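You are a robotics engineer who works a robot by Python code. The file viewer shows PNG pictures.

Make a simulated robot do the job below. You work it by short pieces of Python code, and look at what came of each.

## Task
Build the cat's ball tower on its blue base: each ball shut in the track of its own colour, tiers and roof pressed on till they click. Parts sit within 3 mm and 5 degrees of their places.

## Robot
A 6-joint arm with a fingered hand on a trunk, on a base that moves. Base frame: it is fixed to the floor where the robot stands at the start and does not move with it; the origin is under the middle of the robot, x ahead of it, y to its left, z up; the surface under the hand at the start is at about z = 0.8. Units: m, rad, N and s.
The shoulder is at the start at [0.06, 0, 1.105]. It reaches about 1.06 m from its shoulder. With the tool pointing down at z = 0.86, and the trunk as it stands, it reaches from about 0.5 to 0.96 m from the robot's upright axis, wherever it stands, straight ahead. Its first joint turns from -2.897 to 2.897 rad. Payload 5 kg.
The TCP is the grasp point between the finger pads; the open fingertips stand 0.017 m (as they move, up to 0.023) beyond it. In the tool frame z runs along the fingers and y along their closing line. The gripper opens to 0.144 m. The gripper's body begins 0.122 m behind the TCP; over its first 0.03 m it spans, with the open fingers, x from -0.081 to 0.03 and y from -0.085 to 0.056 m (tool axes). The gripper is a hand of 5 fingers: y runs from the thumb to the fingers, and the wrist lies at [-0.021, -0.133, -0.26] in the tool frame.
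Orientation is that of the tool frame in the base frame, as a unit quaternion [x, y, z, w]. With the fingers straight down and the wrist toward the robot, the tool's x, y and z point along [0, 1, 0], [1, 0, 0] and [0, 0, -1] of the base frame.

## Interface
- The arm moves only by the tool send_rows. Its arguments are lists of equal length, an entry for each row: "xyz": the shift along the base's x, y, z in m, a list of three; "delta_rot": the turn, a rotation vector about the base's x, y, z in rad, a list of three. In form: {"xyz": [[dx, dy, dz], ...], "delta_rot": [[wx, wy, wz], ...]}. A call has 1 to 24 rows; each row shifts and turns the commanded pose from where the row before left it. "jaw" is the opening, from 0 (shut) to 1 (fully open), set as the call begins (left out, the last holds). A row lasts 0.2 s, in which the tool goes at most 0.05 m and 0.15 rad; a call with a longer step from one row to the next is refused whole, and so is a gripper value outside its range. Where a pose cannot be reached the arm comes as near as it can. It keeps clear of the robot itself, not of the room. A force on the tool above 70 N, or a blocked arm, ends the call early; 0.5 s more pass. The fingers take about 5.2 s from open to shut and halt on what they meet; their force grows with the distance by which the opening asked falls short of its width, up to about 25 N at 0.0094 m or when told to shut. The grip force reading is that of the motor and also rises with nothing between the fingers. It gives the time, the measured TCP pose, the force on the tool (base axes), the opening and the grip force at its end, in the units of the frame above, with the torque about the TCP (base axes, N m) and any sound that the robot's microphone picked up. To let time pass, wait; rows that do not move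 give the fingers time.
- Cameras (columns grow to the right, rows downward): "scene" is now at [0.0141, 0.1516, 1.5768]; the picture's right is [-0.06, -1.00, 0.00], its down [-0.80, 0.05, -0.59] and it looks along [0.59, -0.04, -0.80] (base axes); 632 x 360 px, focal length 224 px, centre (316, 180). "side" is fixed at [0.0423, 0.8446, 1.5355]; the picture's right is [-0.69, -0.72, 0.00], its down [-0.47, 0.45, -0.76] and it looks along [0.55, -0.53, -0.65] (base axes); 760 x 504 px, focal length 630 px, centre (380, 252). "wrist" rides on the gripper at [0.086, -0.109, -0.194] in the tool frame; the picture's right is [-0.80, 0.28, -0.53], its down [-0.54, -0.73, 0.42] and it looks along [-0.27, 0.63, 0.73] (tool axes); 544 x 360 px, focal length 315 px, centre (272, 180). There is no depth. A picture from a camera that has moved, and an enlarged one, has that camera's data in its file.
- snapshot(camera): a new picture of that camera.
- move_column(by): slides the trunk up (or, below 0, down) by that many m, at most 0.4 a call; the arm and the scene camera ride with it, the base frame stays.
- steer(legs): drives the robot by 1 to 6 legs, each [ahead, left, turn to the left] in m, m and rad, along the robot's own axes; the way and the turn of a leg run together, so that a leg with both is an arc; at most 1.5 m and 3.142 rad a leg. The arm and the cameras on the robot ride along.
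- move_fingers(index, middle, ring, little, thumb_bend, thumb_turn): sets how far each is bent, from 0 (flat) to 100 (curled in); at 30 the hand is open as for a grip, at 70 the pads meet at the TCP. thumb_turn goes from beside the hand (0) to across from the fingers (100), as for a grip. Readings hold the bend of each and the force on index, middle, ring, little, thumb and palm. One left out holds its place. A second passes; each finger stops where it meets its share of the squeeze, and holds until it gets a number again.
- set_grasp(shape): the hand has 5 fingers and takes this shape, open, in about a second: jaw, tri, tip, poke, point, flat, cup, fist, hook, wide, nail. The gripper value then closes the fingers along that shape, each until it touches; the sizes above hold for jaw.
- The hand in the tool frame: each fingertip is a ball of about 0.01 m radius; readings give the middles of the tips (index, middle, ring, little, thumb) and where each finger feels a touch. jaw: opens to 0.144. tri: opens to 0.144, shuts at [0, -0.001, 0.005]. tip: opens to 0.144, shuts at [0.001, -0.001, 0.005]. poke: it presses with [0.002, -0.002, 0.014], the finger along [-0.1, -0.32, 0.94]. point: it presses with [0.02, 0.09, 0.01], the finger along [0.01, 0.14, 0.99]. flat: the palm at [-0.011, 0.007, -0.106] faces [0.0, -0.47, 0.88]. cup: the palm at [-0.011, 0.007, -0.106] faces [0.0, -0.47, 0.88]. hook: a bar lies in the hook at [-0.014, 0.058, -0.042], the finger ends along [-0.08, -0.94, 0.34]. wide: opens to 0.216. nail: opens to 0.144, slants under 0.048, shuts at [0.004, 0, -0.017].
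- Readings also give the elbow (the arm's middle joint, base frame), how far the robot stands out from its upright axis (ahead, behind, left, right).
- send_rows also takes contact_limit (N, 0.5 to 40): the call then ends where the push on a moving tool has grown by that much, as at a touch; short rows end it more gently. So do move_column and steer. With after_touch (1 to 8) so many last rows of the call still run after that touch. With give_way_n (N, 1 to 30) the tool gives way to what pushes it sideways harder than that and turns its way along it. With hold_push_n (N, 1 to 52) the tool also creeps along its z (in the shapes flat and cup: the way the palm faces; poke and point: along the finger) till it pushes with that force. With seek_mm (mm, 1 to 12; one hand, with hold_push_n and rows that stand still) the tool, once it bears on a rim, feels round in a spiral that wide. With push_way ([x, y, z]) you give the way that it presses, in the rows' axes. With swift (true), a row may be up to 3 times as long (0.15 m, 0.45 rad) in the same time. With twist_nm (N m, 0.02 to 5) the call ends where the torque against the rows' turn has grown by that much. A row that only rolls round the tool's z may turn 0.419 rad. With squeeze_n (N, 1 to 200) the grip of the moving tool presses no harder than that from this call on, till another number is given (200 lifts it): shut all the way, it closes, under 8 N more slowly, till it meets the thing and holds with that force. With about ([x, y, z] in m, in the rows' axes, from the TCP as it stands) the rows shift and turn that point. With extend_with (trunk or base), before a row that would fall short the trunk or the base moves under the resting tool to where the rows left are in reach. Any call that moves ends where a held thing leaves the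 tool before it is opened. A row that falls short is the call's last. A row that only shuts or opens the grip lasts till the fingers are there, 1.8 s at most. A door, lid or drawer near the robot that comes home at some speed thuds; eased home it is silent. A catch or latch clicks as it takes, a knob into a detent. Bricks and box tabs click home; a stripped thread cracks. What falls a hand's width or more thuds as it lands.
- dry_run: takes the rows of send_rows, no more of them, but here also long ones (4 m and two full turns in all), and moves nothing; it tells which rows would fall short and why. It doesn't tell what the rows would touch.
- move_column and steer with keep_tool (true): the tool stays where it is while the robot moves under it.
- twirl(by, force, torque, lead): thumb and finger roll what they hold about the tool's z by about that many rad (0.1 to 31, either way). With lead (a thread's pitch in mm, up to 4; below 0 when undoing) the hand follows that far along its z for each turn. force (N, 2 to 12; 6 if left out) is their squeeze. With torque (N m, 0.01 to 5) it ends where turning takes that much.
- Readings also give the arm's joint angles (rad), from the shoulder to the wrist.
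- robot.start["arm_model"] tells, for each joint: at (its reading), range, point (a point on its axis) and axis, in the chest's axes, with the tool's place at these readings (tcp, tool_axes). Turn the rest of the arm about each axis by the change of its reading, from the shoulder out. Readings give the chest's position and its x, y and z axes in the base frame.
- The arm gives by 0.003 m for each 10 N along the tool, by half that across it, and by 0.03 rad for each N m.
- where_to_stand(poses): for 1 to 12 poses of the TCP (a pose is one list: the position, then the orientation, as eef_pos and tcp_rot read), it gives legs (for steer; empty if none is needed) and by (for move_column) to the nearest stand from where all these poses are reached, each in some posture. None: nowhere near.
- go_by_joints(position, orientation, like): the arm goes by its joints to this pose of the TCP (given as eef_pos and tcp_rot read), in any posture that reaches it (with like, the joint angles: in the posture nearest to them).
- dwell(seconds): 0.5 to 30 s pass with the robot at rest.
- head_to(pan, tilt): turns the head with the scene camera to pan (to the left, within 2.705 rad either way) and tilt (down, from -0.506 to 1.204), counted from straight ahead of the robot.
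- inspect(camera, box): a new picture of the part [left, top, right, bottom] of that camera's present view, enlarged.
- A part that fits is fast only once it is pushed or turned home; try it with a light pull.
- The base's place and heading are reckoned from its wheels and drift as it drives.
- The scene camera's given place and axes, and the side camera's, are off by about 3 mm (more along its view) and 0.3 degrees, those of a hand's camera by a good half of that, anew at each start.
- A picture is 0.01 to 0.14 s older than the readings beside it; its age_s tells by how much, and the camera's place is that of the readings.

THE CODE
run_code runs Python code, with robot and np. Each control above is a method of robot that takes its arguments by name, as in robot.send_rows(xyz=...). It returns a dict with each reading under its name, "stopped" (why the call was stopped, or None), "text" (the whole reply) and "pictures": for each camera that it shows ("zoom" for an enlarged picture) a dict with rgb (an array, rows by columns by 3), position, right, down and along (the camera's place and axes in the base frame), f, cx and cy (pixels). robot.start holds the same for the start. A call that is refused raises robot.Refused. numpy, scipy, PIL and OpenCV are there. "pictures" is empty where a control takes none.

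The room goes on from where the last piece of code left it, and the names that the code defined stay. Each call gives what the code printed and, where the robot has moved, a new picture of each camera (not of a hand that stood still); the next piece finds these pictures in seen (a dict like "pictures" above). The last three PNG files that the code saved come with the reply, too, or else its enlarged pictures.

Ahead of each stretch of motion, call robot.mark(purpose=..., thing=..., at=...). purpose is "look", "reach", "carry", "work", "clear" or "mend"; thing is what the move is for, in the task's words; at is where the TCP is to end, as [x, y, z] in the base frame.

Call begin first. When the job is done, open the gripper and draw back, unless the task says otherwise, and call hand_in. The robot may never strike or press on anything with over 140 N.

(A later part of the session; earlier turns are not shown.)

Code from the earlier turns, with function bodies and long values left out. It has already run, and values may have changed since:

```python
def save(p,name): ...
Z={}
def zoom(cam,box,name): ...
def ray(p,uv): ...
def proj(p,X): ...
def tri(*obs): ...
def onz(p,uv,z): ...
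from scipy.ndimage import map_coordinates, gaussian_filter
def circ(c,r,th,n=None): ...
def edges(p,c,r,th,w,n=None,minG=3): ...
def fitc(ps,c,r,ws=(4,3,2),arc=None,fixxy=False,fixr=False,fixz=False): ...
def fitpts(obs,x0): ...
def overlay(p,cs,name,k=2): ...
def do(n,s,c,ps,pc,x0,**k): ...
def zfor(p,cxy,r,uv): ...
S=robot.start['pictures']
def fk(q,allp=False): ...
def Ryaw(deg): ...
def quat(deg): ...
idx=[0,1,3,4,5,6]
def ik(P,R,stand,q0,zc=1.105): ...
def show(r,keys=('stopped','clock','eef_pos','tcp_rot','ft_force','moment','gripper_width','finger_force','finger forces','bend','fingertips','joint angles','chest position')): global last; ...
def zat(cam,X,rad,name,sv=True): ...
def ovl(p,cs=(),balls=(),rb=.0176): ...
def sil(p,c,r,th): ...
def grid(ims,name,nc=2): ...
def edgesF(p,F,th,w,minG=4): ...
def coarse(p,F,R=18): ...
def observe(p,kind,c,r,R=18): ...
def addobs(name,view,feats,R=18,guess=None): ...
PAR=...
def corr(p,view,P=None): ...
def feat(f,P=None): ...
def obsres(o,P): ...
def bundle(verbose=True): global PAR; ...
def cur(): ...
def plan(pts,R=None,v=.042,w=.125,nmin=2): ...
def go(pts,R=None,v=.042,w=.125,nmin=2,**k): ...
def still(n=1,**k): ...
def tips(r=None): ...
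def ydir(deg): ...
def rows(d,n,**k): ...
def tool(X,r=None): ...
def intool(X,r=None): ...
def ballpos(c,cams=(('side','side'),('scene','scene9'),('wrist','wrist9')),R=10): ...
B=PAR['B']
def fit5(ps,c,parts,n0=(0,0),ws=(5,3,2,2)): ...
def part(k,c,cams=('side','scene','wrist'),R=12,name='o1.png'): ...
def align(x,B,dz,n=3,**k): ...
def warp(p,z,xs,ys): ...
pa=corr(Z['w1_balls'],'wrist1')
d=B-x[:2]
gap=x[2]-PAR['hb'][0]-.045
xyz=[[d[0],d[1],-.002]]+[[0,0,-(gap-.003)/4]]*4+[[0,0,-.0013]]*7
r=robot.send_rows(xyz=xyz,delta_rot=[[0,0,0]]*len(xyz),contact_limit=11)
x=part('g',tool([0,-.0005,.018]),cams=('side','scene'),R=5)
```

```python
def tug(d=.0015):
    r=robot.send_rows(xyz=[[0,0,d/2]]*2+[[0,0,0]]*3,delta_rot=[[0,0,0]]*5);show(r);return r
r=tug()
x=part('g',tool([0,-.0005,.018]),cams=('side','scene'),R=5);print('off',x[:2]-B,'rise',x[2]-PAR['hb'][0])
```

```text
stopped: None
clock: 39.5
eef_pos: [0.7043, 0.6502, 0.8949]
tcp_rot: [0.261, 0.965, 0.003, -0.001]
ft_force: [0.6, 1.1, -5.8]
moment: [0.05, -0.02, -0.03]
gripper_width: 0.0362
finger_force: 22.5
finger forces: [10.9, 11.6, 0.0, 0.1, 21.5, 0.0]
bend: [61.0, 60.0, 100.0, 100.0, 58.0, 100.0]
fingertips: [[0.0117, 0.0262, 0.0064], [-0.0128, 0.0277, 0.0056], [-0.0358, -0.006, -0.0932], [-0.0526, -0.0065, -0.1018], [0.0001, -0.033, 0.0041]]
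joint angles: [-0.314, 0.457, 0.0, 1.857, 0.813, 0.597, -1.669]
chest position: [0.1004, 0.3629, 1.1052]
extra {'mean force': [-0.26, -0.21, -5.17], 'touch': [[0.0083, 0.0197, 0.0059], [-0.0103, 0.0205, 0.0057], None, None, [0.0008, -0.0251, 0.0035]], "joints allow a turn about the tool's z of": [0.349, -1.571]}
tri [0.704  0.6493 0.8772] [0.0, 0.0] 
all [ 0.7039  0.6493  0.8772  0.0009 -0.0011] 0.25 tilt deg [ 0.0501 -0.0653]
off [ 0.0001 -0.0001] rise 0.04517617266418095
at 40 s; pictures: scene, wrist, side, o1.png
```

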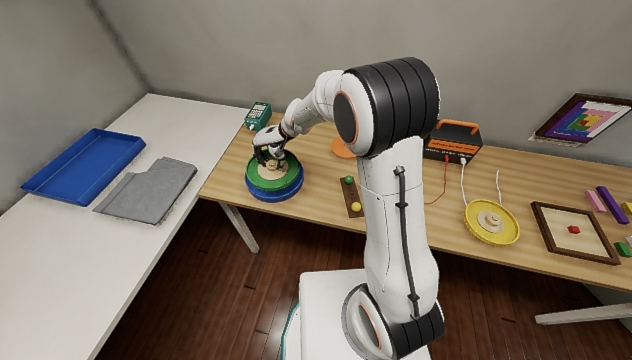

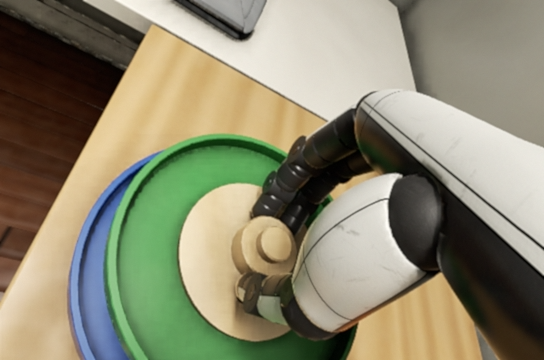

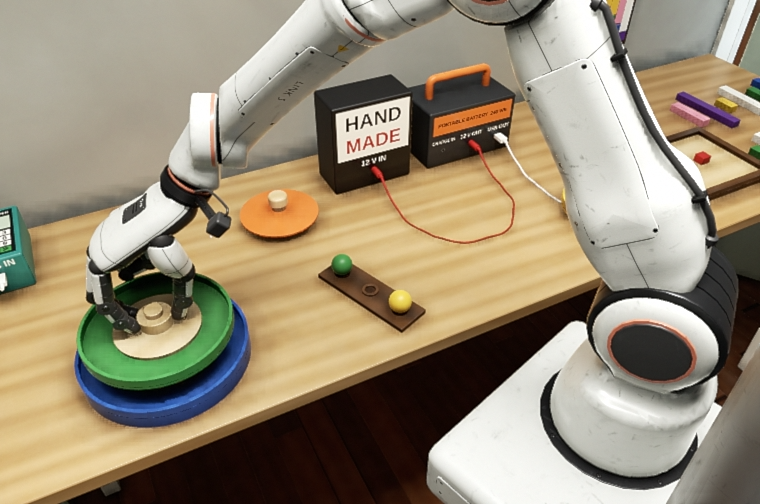

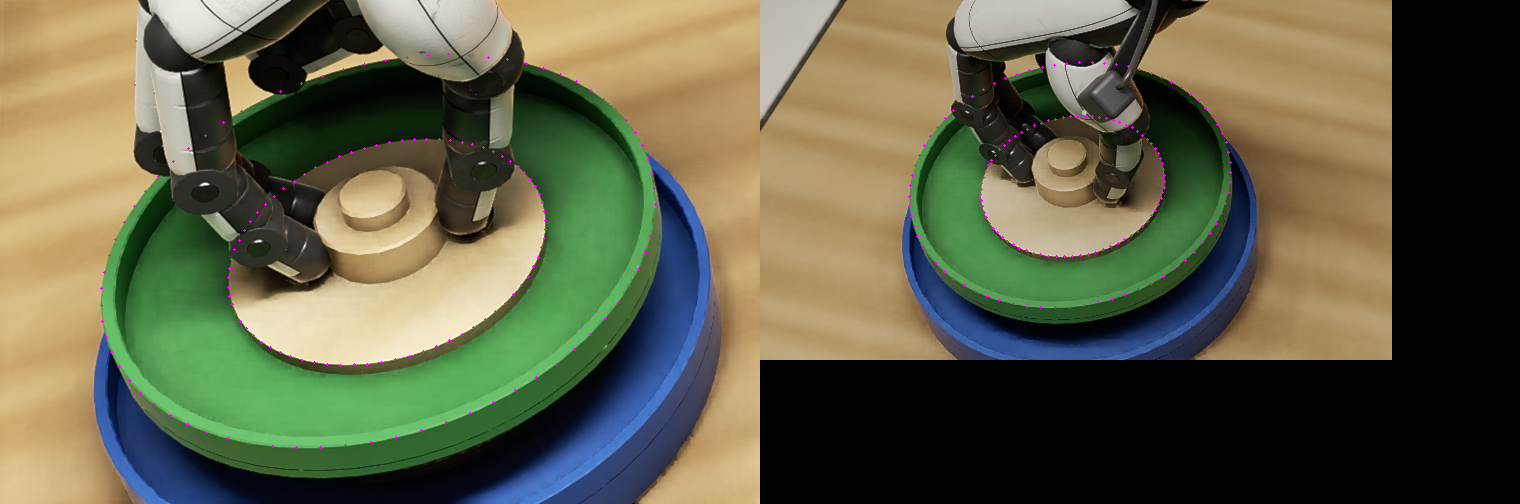

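```python
robot.mark(purpose='clear',thing='green tier',at=[0.704,0.65,0.96])
r=still(1,jaw=0.40)
assert 'heard' not in r and r['gripper_width']>.05
gb=feat('gball')[0];tg=gb+[0,0,.0045]
robot.mark(purpose='reach',thing='green ball',at=tg.tolist())
p0,_=cur()
r=go([[p0[0],p0[1],.93],[p0[0],p0[1],.975],[tg[0],tg[1]+.02,.96],[tg[0],tg[1],.90],[tg[0],tg[1],.865]],Ryaw(60),v=.038)
a=ballpos(gb,R=5);print(a,gb,intool(a[1][0]))
```

```text
stopped: None
clock: 41.0
eef_pos: [0.7053, 0.6503, 0.8967]
tcp_rot: [0.26, 0.965, 0.002, -0.001]
ft_force: [-0.3, 0.3, -0.3]
moment: [-0.05, 0.02, -0.01]
gripper_width: 0.0563
finger_force: 0.0
finger forces: [0.0, 0.0, 0.1, 0.0, 0.1, 0.0]
bend: [54.0, 54.0, 97.0, 98.0, 54.0, 100.0]
fingertips: [[0.013, 0.039, 0.006], [-0.0116, 0.0388, 0.0058], [-0.0349, -0.0094, -0.0819], [-0.0519, -0.0107, -0.0914], [-0.0008, -0.0398, 0.004]]
joint angles: [-0.314, 0.459, 0.0, 1.854, 0.805, 0.599, -1.662]
chest position: [0.1001, 0.3628, 1.1052]
extra {'mean force': [0.03, 0.1, -1.6], "joints allow a turn about the tool's z of": [0.349, -1.571]}
stopped: None
clock: 44.7
eef_pos: [0.6596, 0.3428, 0.8642]
tcp_rot: [0.26, 0.965, 0.003, -0.001]
ft_force: [0.3, -0.6, 0.4]
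moment: [0.02, -0.02, 0.0]
gripper_width: 0.0564
finger_force: 0.0
finger forces: [0.0, 0.0, 0.0, 0.0, 0.0, 0.1]
bend: [54.0, 54.0, 95.0, 96.0, 54.0, 100.0]
fingertips: [[0.013, 0.039, 0.006], [-0.0116, 0.0388, 0.0058], [-0.0352, -0.0103, -0.0796], [-0.0514, -0.0125, -0.0878], [-0.0008, -0.0398, 0.004]]
joint angles: [0.312, 0.415, 0.0, 2.026, 0.707, 0.944, -2.328]
chest position: [0.0994, 0.3613, 1.1038]
extra {"joints allow a turn about the tool's z of": [0.873, -1.047]}
((array([0.66  , 0.3431, 0.8317]), [0.0003, 0.0004, 0.0006]), (array([0.6599, 0.343 , 0.8315]), [0.0, 0.0])) [0.6599 0.343  0.8314] [-0.0002  0.0001  0.0327]
at 45 s; pictures: scene, wrist, side
```

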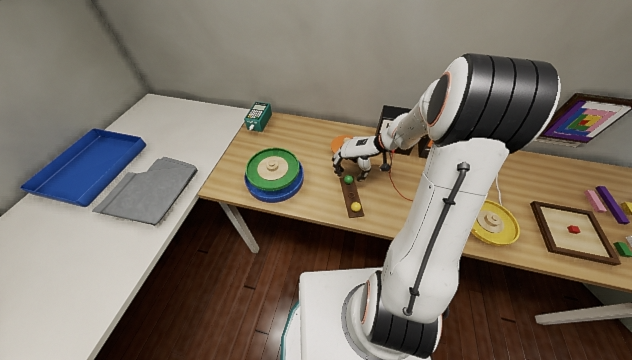

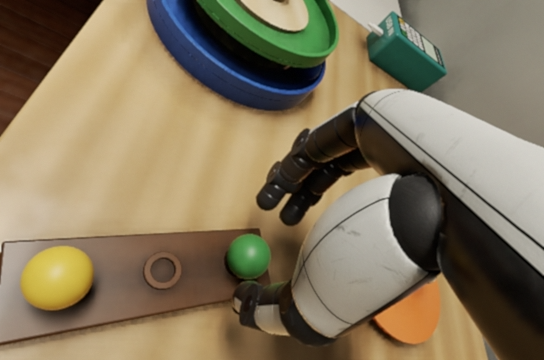

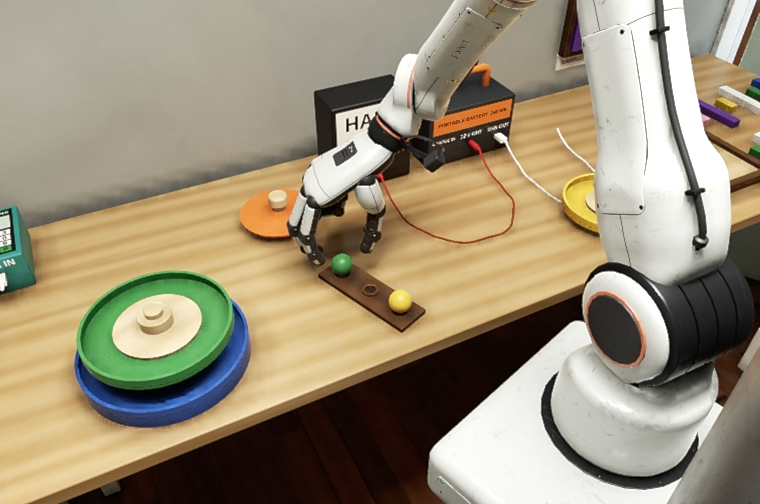

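```python
r=go([gb+[0,0,.0043]],None,v=.014)
r=still(1,jaw=0,squeeze_n=8)
ff=r['finger forces'];assert min(ff[0],ff[1],ff[4])>2 and .022<r['gripper_width']<.032
pl=np.r_[B,0]+.078*ydir(-42)+.001*ydir(60);zf=.8772-.006+.018+.0043
robot.mark(purpose='carry',thing='green ball',at=[float(pl[0]),float(pl[1]),float(zf)])
p0,_=cur()
r=go([[p0[0],p0[1],.88],[p0[0],p0[1],.955],[pl[0],pl[1],.97],[pl[0],pl[1],.93],[pl[0],pl[1],zf+.009]],Ryaw(60),v=.04)
a=ballpos(tool([0,-.001,.0043]),R=5);print(a,intool(a[1][0]),'radial',np.linalg.norm(a[1][0][:2]-B),'gap',a[1][0][2]-.018-.8712)
```

```text
stopped: None
clock: 45.8
eef_pos: [0.6602, 0.3422, 0.8359]
tcp_rot: [0.26, 0.965, 0.003, -0.002]
ft_force: [0.3, 0.3, -1.3]
moment: [0.05, -0.01, -0.05]
gripper_width: 0.0564
finger_force: 0.2
finger forces: [0.1, 0.0, 0.0, 0.1, 0.0, 0.0]
bend: [54.0, 54.0, 95.0, 96.0, 54.0, 100.0]
fingertips: [[0.013, 0.039, 0.006], [-0.0116, 0.0388, 0.0058], [-0.0352, -0.0103, -0.0796], [-0.0514, -0.0125, -0.0878], [-0.0008, -0.0398, 0.004]]
joint angles: [0.312, 0.476, 0.0, 2.023, 0.768, 0.904, -2.384]
chest position: [0.0995, 0.3613, 1.1038]
extra {"joints allow a turn about the tool's z of": [0.873, -1.047]}
stopped: None
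clock: 47.7
eef_pos: [0.6601, 0.3421, 0.8362]
tcp_rot: [0.26, 0.965, 0.003, -0.001]
ft_force: [0.0, -0.3, 0.0]
moment: [0.0, 0.0, 0.01]
gripper_width: 0.0281
finger_force: 6.4
finger forces: [3.0, 3.0, 0.1, 0.1, 5.3, 0.0]
bend: [63.0, 63.0, 98.0, 100.0, 61.0, 100.0]
fingertips: [[0.0131, 0.0224, 0.006], [-0.0112, 0.0219, 0.0051], [-0.0351, -0.01, -0.0862], [-0.0516, -0.0095, -0.0939], [-0.0002, -0.0279, 0.0048]]
joint angles: [0.312, 0.476, 0.0, 2.025, 0.768, 0.904, -2.386]
chest position: [0.0995, 0.3613, 1.1038]
extra {'mean force': [-0.02, 0.18, 0.01], 'touch': [[0.0094, 0.015, 0.0058], [-0.0081, 0.0143, 0.0061], None, None, [0.0002, -0.0194, 0.0033]], "joints allow a turn about the tool's z of": [0.873, -1.047]}
stopped: None
clock: 51.4
eef_pos: [0.7607, 0.5986, 0.9011]
tcp_rot: [0.259, 0.966, 0.001, 0.001]
ft_force: [-0.6, -0.4, -0.3]
moment: [-0.01, -0.05, 0.02]
gripper_width: 0.0273
finger_force: 8.4
finger forces: [3.9, 3.5, 0.0, 0.0, 7.5, 0.0]
bend: [63.0, 63.0, 100.0, 100.0, 61.0, 100.0]
fingertips: [[0.0118, 0.0207, 0.0061], [-0.0132, 0.0227, 0.0054], [-0.0371, -0.0064, -0.093], [-0.0523, -0.0083, -0.0997], [-0.0002, -0.0279, 0.0048]]
joint angles: [-0.197, 0.543, 0.0, 1.702, 0.695, 0.726, -1.702]
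chest position: [0.1014, 0.3618, 1.1051]
extra {'touch': [[0.0082, 0.014, 0.0059], [-0.009, 0.0152, 0.0049], None, None, [0.0, -0.0193, 0.0043]], "joints allow a turn about the tool's z of": [0.349, -1.396]}
((array([0.7593, 0.5976, 0.8991]), [0.0003, 0.0001, 0.0002]), (array([0.7595, 0.5976, 0.8991]), [0.0002, 0.0002])) [ 0.0006 -0.0015  0.002 ] radial 0.07598381623079926 gap 0.009898383604050376
at 51 s; pictures: scene, wrist, side
```

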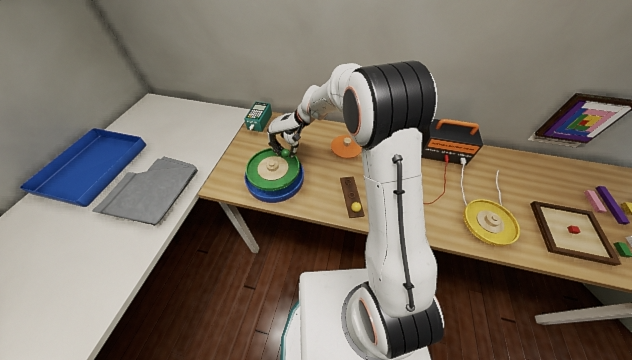

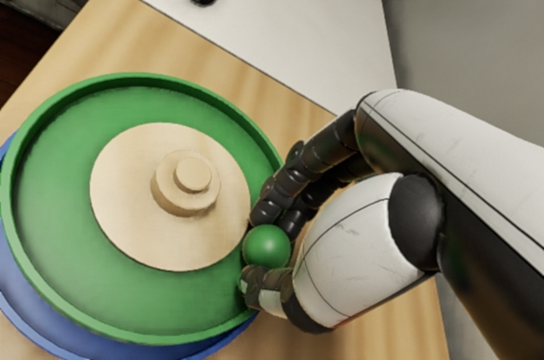

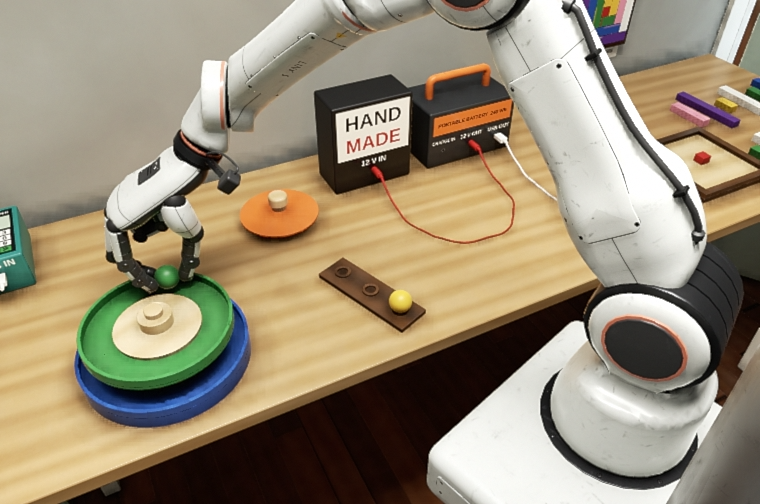

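```python
r=rows((np.array([0,0,-.0092])+.0008*ydir(-42))/6,6,contact_limit=2)
a=ballpos(tool([0,-.001,.0035]),R=5);print(a,intool(a[1][0]),'radial',np.linalg.norm(a[1][0][:2]-B),'gap',a[1][0][2]-.018-.8712)
Y=PAR['Y'];p0,_=cur()
YP=[[p0[0],p0[1],.93],[p0[0],p0[1]-.01,.985],[.73,.28,.985],[.60,0.0,.975],[Y[0],Y[1],.95],[Y[0],Y[1],.885]]
rw,P=plan(YP,Ryaw(-20),v=.048);print(len(P),robot.dry_run(**rw)['text'] if len(P)<=25 else '')
q=last['joint angles'];yaw=60
for i in range(1,len(P)):
    yaw+=np.degrees(rw['delta_rot'][i-1][2]);q,e=ik(P[i],Ryaw(yaw),(.1,.361,0),q);print(P[i],round(yaw),np.round(q[idx],2),round(e,4))
```

```text
stopped: None
clock: 52.9
eef_pos: [0.7625, 0.5975, 0.8934]
tcp_rot: [0.259, 0.966, 0.0, 0.001]
ft_force: [-0.2, -0.3, 0.2]
moment: [-0.02, -0.03, 0.0]
gripper_width: 0.0274
finger_force: 7.9
finger forces: [4.3, 3.3, 0.0, 0.0, 7.5, 0.0]
bend: [64.0, 63.0, 100.0, 100.0, 61.0, 100.0]
fingertips: [[0.0118, 0.0207, 0.0061], [-0.0135, 0.0217, 0.0057], [-0.0371, -0.0064, -0.093], [-0.0523, -0.0083, -0.0997], [-0.0002, -0.0279, 0.0048]]
joint angles: [-0.195, 0.559, 0.0, 1.7, 0.712, 0.717, -1.717]
chest position: [0.1014, 0.3618, 1.1051]
extra {'touch': [[0.008, 0.0141, 0.0056], [-0.0093, 0.0145, 0.0062], None, None, [-0.0012, -0.0196, 0.004]], "joints allow a turn about the tool's z of": [0.349, -1.396]}
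((array([0.7625, 0.5963, 0.8897]), [0.0004, 0.0005, 0.0002]), (array([0.7616, 0.5965, 0.8905]), [0.0004, 0.0004])) [ 0.0003 -0.0013  0.0029] radial 0.07828803048201202 gap 0.0013453461934450628
23 every row is in reach
fingertips at the last pose, as now bent (base frame): [[0.469, -0.147, 0.879], [0.462, -0.171, 0.879], [0.427, -0.183, 0.978], [0.42, -0.198, 0.985], [0.419, -0.142, 0.881]]
[0.7625 0.5974 0.9053] 59 [-0.2   0.54  1.69  0.68  0.72 -1.67] 0.0
[0.7625 0.5955 0.9363] 56 [-0.2   0.49  1.7   0.61  0.73 -1.56] 0.0
[0.7607 0.5726 0.9728] 52 [-0.17  0.4   1.72  0.54  0.75 -1.45] 0.0
[0.7559 0.526  0.9814] 48 [-0.1   0.35  1.78  0.55  0.75 -1.46] 0.0
[0.751  0.4786 0.9843] 44 [-0.02  0.3   1.83  0.56  0.75 -1.48] 0.0
[0.746  0.4312 0.985 ] 40 [ 0.06  0.27  1.87  0.57  0.75 -1.5 ] 0.0
[0.7396 0.3839 0.9849] 36 [ 0.15  0.25  1.9   0.58  0.75 -1.53] 0.0
[0.7309 0.3369 0.9845] 32 [ 0.24  0.23  1.93  0.59  0.76 -1.55] 0.0
[0.7197 0.2906 0.9839] 28 [ 0.32  0.22  1.95  0.6   0.77 -1.58] 0.0
[0.7062 0.2448 0.983 ] 24 [ 0.41  0.21  1.96  0.6   0.78 -1.6 ] 0.0
[0.6903 0.1998 0.9819] 20 [ 0.5   0.21  1.97  0.61  0.78 -1.63] 0.0
[0.6721 0.1557 0.9805] 16 [ 0.59  0.21  1.97  0.61  0.8  -1.65] 0.0
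[0.6518 0.1126 0.9789] 12 [ 0.68  0.21  1.97  0.61  0.81 -1.68] 0.0
[0.6297 0.0703 0.9768] 8 [ 0.77  0.22  1.96  0.61  0.82 -1.7 ] 0.0
[0.6055 0.0293 0.9742] 4 [ 0.86  0.24  1.95  0.61  0.83 -1.72] 0.0
[ 0.5788 -0.0101  0.9708] 0 [ 0.94  0.26  1.93  0.61  0.83 -1.73] 0.0
[ 0.5494 -0.0474  0.9666] -4 [ 1.02  0.28  1.91  0.61  0.84 -1.75] 0.0
[ 0.5167 -0.0818  0.9614] -8 [ 1.11  0.3   1.9   0.62  0.84 -1.77] 0.0
[ 0.4837 -0.1143  0.9504] -12 [ 1.19  0.33  1.88  0.63  0.84 -1.79] 0.0
[ 0.4554 -0.142   0.9247] -16 [ 1.25  0.39  1.87  0.69  0.8  -1.83] 0.0
[ 0.4463 -0.151   0.8969] -19 [ 1.27  0.44  1.88  0.77  0.73 -1.87] 0.0
[ 0.4456 -0.1517  0.885 ] -20 [ 1.27  0.46  1.89  0.81  0.7  -1.89] 0.0
at 53 s; pictures: scene, wrist, side
```

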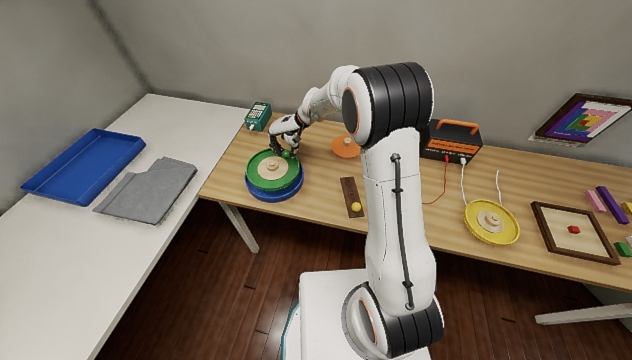

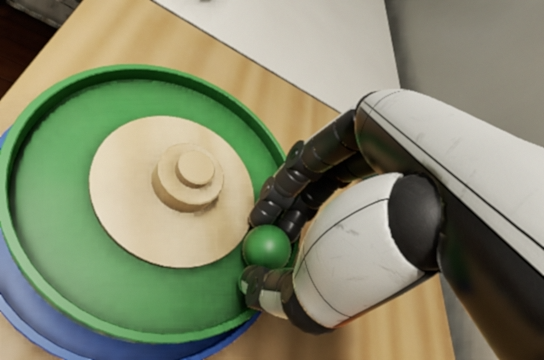

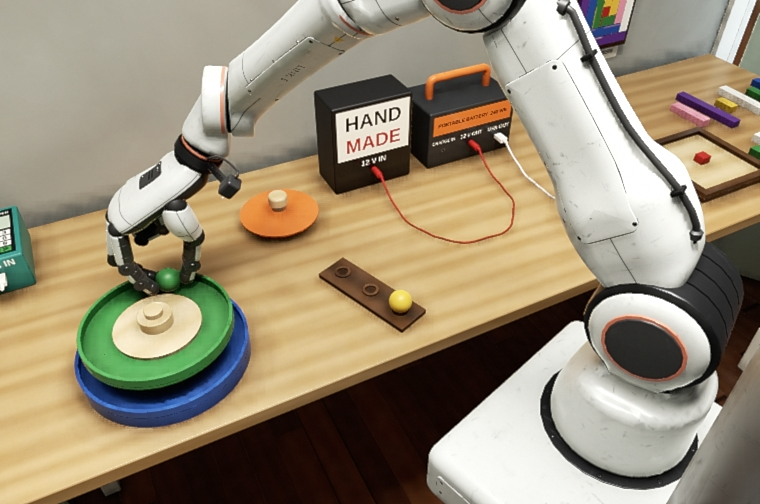

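```python
robot.mark(purpose='clear',thing='green ball',at=[float(p0[0]),float(p0[1]),0.95])
r=still(1,jaw=0.25)
assert 'heard' not in r
robot.mark(purpose='reach',thing='yellow tier',at=[float(Y[0]),float(Y[1]),0.843])
p0,_=cur()
r=go([[p0[0],p0[1],.93],[p0[0],p0[1]-.005,.98],[Y[0]+.01,Y[1]+.02,.955],[Y[0],Y[1],.915],[Y[0],Y[1],.885]],Ryaw(-20),v=.046,jaw=.45)
zat('wrist',feat('y_disc')[0],.06,'w5_yellow',0)
ims=[addobs('w5_yellow','wrist5',['y_disc'],12,feat)]
e,c=observe(corr(Z['w5_yellow'],'wrist9'),'c',*feat('y_disc'),5);print(c,intool(c),Y)
ims.append(zat('side',[*B,.87],.12,'t',0)['rgb']);grid(ims,'o1.png')
```

```text
stopped: None
clock: 54.2
eef_pos: [0.7627, 0.5976, 0.8937]
tcp_rot: [0.259, 0.966, 0.0, 0.001]
ft_force: [-0.5, 0.8, 0.6]
moment: [-0.01, 0.0, -0.02]
gripper_width: 0.0359
finger_force: 0.0
finger forces: [0.0, 0.0, 0.0, 0.0, 0.0, 0.1]
bend: [60.0, 60.0, 99.0, 99.0, 60.0, 100.0]
fingertips: [[0.0123, 0.0281, 0.0055], [-0.0122, 0.0277, 0.0069], [-0.0344, -0.009, -0.0861], [-0.0519, -0.0109, -0.094], [0.0001, -0.0297, 0.004]]
joint angles: [-0.195, 0.559, 0.0, 1.7, 0.712, 0.717, -1.717]
chest position: [0.1014, 0.3618, 1.1051]
extra {'mean force': [0.15, 0.21, -0.2], "joints allow a turn about the tool's z of": [0.349, -1.396]}
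stopped: None
clock: 59.9
eef_pos: [0.4436, -0.1507, 0.8843]
tcp_rot: [0.82, 0.573, 0.0, 0.0]
ft_force: [0.1, 0.0, -0.9]
moment: [0.01, 0.0, 0.02]
gripper_width: 0.0631
finger_force: 0.1
finger forces: [0.0, 0.0, 0.1, 0.0, 0.0, 0.1]
bend: [52.0, 52.0, 95.0, 96.0, 53.0, 100.0]
fingertips: [[0.0132, 0.0415, 0.0062], [-0.0127, 0.0422, 0.0059], [-0.0351, -0.0104, -0.0771], [-0.0513, -0.0118, -0.0878], [-0.0003, -0.0443, 0.0036]]
joint angles: [1.267, 0.45, 0.0, 1.902, 0.817, 0.698, -1.892]
chest position: [0.1009, 0.3587, 1.1054]
extra {"joints allow a turn about the tool's z of": [0.524, -1.396]}
w5_yellow y_disc 102 [ 0.4471 -0.1528  0.825 ]
[ 0.4459 -0.1506  0.8253] [0.0009 0.0021 0.059 ] [ 0.4456 -0.1517]
at 60 s; pictures: scene, wrist, side, o1.png
```

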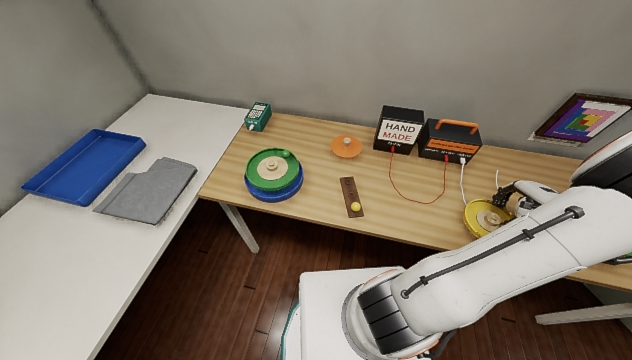

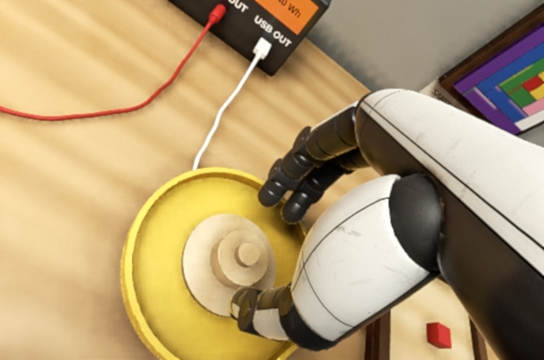

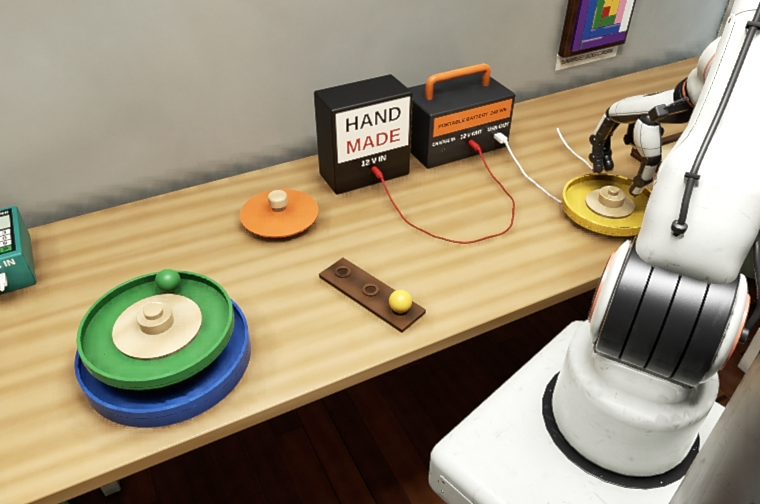

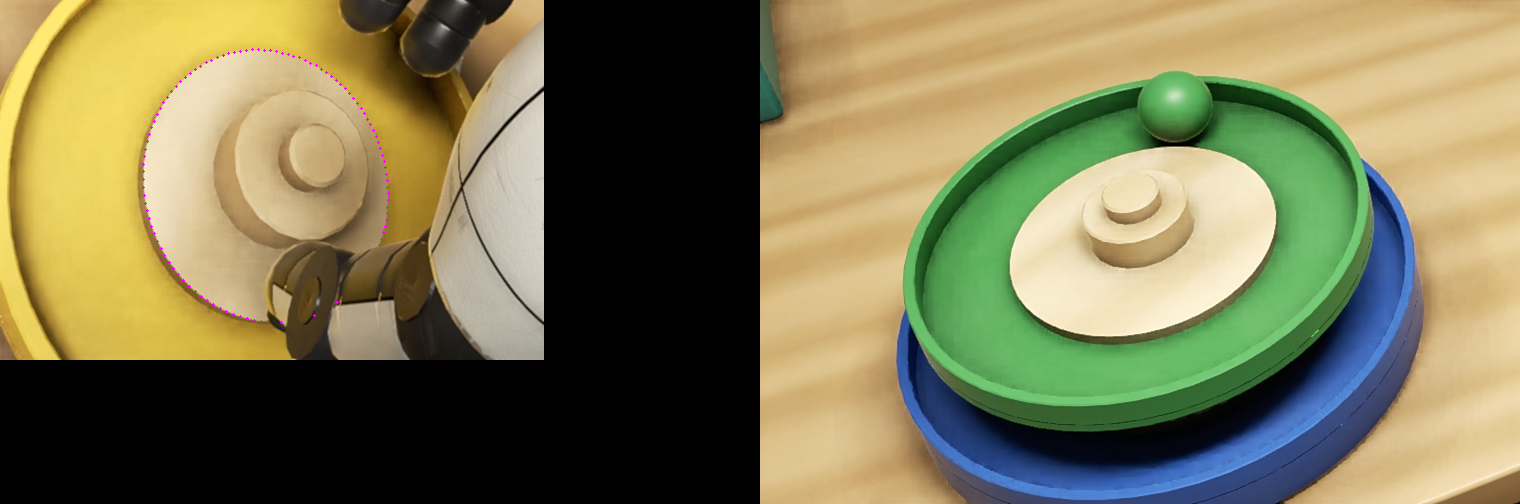

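```python
r=go([[.4458,-.1512,.87],[.4458,-.1512,.8435]],Ryaw(-20),v=.012,contact_limit=4)
assert not r['stopped']
r=still(1,jaw=0,squeeze_n=22)
ff=r['finger forces'];assert min(ff[0],ff[1],ff[4])>6 and .032<r['gripper_width']<.042
robot.mark(purpose='carry',thing='yellow tier',at=[float(B[0]),float(B[1]),0.94])
grid([zat('side',cur()[0],.13,'t',0)['rgb'],zat('scene',cur()[0],.13,'t',0)['rgb']],'o1.png')
```

```text
stopped: None
clock: 62.1
eef_pos: [0.4473, -0.1521, 0.843]
tcp_rot: [0.82, 0.573, -0.001, 0.0]
ft_force: [-0.2, -0.1, 0.3]
moment: [-0.01, 0.0, 0.01]
gripper_width: 0.0631
finger_force: 0.1
finger forces: [0.0, 0.0, 0.1, 0.0, 0.0, 0.0]
bend: [52.0, 52.0, 95.0, 96.0, 53.0, 100.0]
fingertips: [[0.0132, 0.0415, 0.0062], [-0.0127, 0.0422, 0.0059], [-0.0351, -0.0104, -0.0771], [-0.0513, -0.0118, -0.0878], [-0.0003, -0.0443, 0.0036]]
joint angles: [1.262, 0.531, 0.0, 1.902, 0.937, 0.649, -2.002]
chest position: [0.1009, 0.3585, 1.1054]
extra {"joints allow a turn about the tool's z of": [0.698, -1.396]}
stopped: None
clock: 64.0
eef_pos: [0.447, -0.1522, 0.8434]
tcp_rot: [0.82, 0.573, 0.0, 0.0]
ft_force: [0.1, 0.6, -0.3]
moment: [0.0, -0.01, -0.01]
gripper_width: 0.0384
finger_force: 15.8
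finger forces: [6.8, 8.1, 0.1, 0.0, 15.5, 0.0]
bend: [61.0, 61.0, 98.0, 99.0, 57.0, 100.0]
fingertips: [[0.0133, 0.0261, 0.0061], [-0.012, 0.0263, 0.0053], [-0.035, -0.0106, -0.0856], [-0.0505, -0.0098, -0.0944], [-0.0001, -0.035, 0.0039]]
joint angles: [1.262, 0.529, 0.0, 1.904, 0.941, 0.648, -2.004]
chest position: [0.1008, 0.3585, 1.1054]
extra {'mean force': [-0.03, 0.02, 0.32], 'touch': [[0.0099, 0.0189, 0.0057], [-0.0074, 0.0196, 0.0052], None, None, [-0.0007, -0.0273, 0.004]], "joints allow a turn about the tool's z of": [0.698, -1.396]}
at 64 s; pictures: scene, wrist, side, o1.png
```

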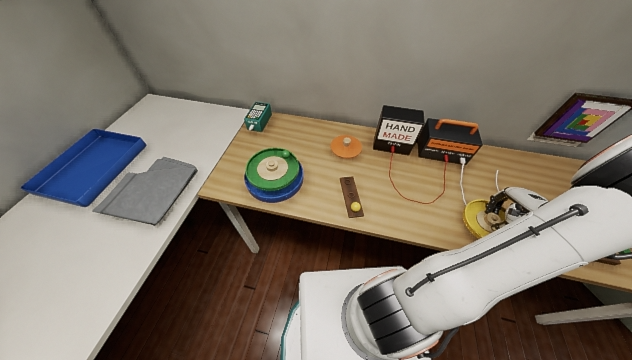

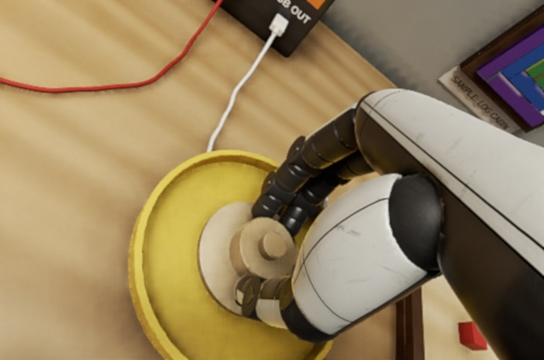

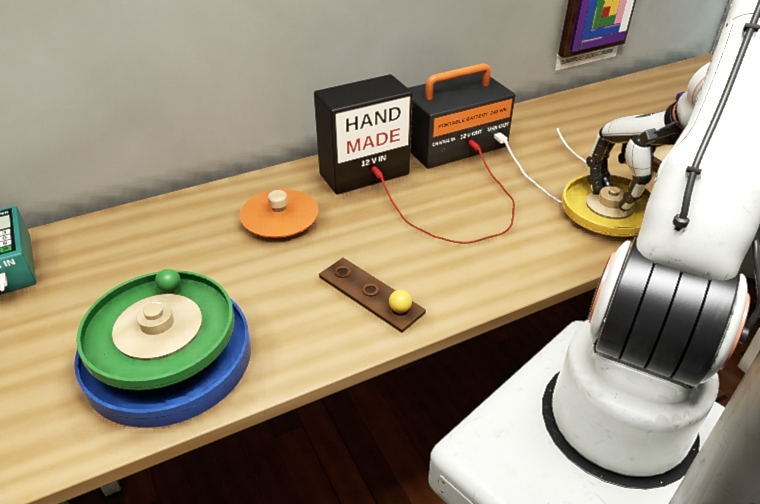

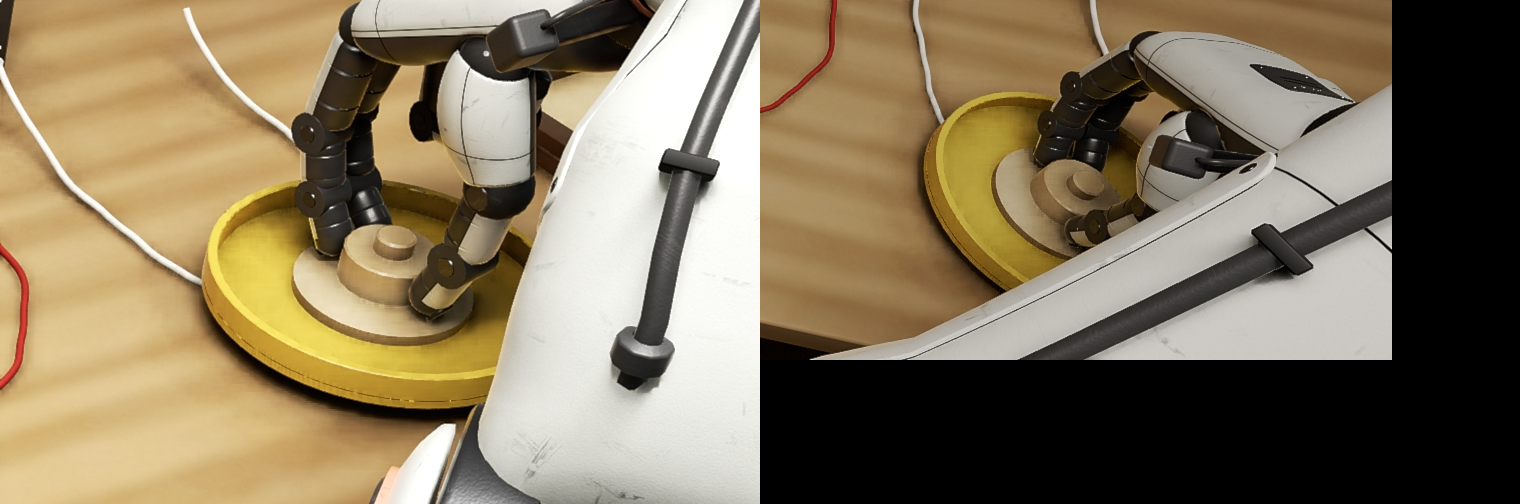

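```python
p0,_=cur()
r=go([[p0[0],p0[1],.90]],None,v=.016)
grid([zat('side',[*Y,.84],.14,'t',0)['rgb'],zat('scene',[*Y,.84],.14,'t',0)['rgb']],'o1.png')
```

```text
stopped: None
clock: 65.6
eef_pos: [0.4483, -0.1522, 0.901]
tcp_rot: [0.82, 0.573, 0.0, 0.0]
ft_force: [0.4, -0.7, -2.3]
moment: [-0.03, 0.03, -0.02]
gripper_width: 0.0362
finger_force: 22.1
finger forces: [9.6, 11.5, 0.0, 0.0, 20.7, 0.0]
bend: [61.0, 61.0, 100.0, 100.0, 57.0, 100.0]
fingertips: [[0.0134, 0.0255, 0.0055], [-0.0123, 0.0247, 0.0063], [-0.0358, -0.0066, -0.093], [-0.0529, -0.0082, -0.0995], [-0.0001, -0.035, 0.0039]]
joint angles: [1.26, 0.426, 0.0, 1.892, 0.773, 0.717, -1.843]
chest position: [0.1009, 0.3586, 1.1054]
extra {'touch': [[0.0099, 0.0191, 0.0061], [-0.0069, 0.0183, 0.0065], None, None, [-0.001, -0.0275, 0.0037]], "joints allow a turn about the tool's z of": [0.524, -1.396]}
at 66 s; pictures: scene, wrist, side, o1.png
```

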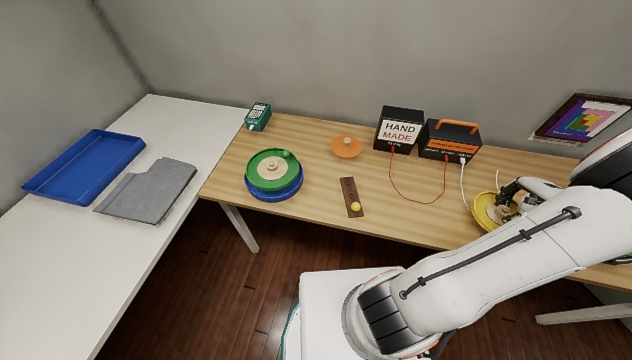

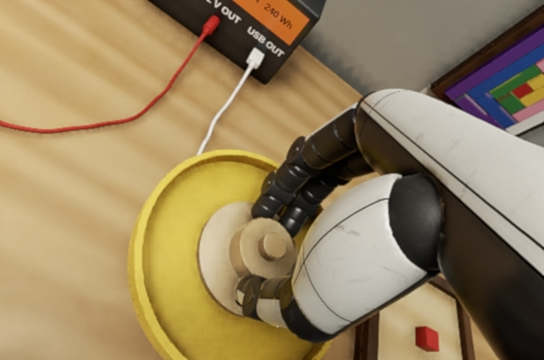

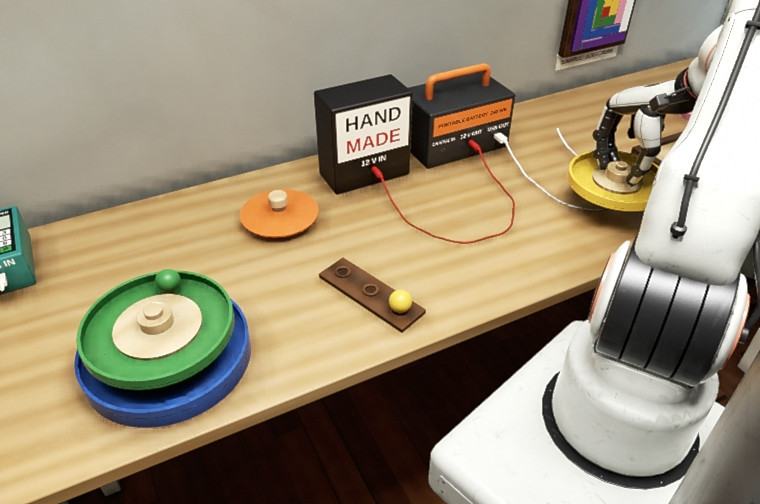

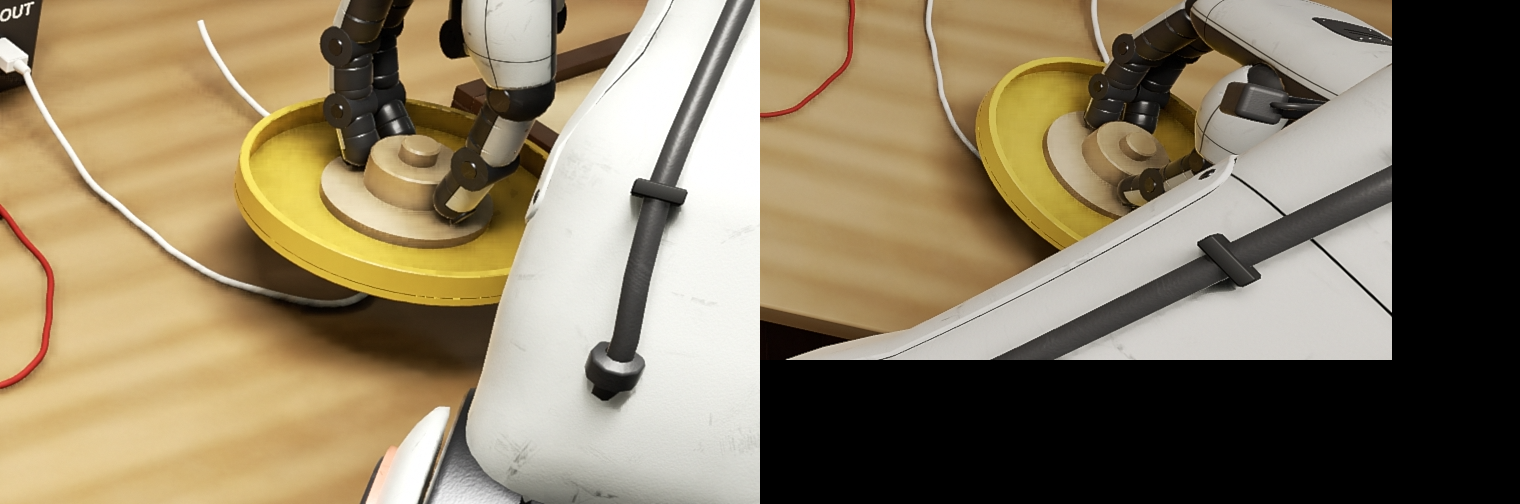

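```python
tg=np.r_[B,0]+.003*ydir(60);p0,_=cur()
pts=[[p0[0]+.04,p0[1]+.06,.96],[.62,.25,1.0],[tg[0]-.003,tg[1]-.01,1.01],[tg[0],tg[1],.98],[tg[0],tg[1],.957]]
rw,P=plan(pts,Ryaw(60),v=.043);print(len(P),P[-8:]);t=robot.dry_run(**rw)['text'];print(t);assert t.startswith('every row')
r=go(pts,Ryaw(60),v=.043)
x=part('y',tool([0,-.003,.0184]),R=8);print('in tool',intool(x[:3]),'off',x[:2]-B,'gap',x[2]-.9222)
```

```text
25 [[0.6617 0.4485 1.0051]
 [0.6702 0.4888 1.0059]
 [0.6787 0.5292 1.0062]
 [0.6872 0.5696 1.0059]
 [0.6958 0.6099 1.004 ]
 [0.704  0.6474 0.9937]
 [0.7053 0.6517 0.9673]
 [0.7054 0.652  0.957 ]]
every row is in reach
fingertips at the last pose, as now bent (base frame): [[0.706, 0.681, 0.951], [0.727, 0.668, 0.95], [0.732, 0.629, 1.049], [0.745, 0.619, 1.056], [0.687, 0.622, 0.952]]
stopped: None
clock: 71.4
eef_pos: [0.7055, 0.6521, 0.9554]
tcp_rot: [0.26, 0.966, -0.002, 0.002]
ft_force: [-0.9, -0.5, -3.1]
moment: [0.0, -0.01, 0.0]
gripper_width: 0.0352
finger_force: 21.9
finger forces: [9.7, 10.7, 0.1, 0.0, 20.9, 0.0]
bend: [61.0, 62.0, 100.0, 100.0, 57.0, 100.0]
fingertips: [[0.013, 0.0257, 0.0065], [-0.0126, 0.0249, 0.0066], [-0.0358, -0.0066, -0.093], [-0.0529, -0.0082, -0.0995], [0.0022, -0.0354, 0.0043]]
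joint angles: [-0.323, 0.368, 0.0, 1.815, 0.609, 0.688, -1.485]
chest position: [0.1005, 0.3613, 1.1048]
extra {'touch': [[0.0099, 0.0194, 0.0059], [-0.0095, 0.0179, 0.006], None, None, [0.0015, -0.0266, 0.0057]], "joints allow a turn about the tool's z of": [0.349, -1.396]}
tri [0.703  0.6511 0.9366] [0.0001, 0.0003, 0.0002] 
all [0.7025 0.6511 0.937  0.0036 0.0072] 0.25 tilt deg [0.2065 0.4109]
side+scene [0.7028 0.651  0.9367 0.0033 0.0072] 0.24 [0.1892 0.4147]
in tool [ 0.0022 -0.0024  0.0184] off [-0.0014  0.0017] gap 0.014790242495669181
at 71 s; pictures: scene, wrist, side, o1.png
```

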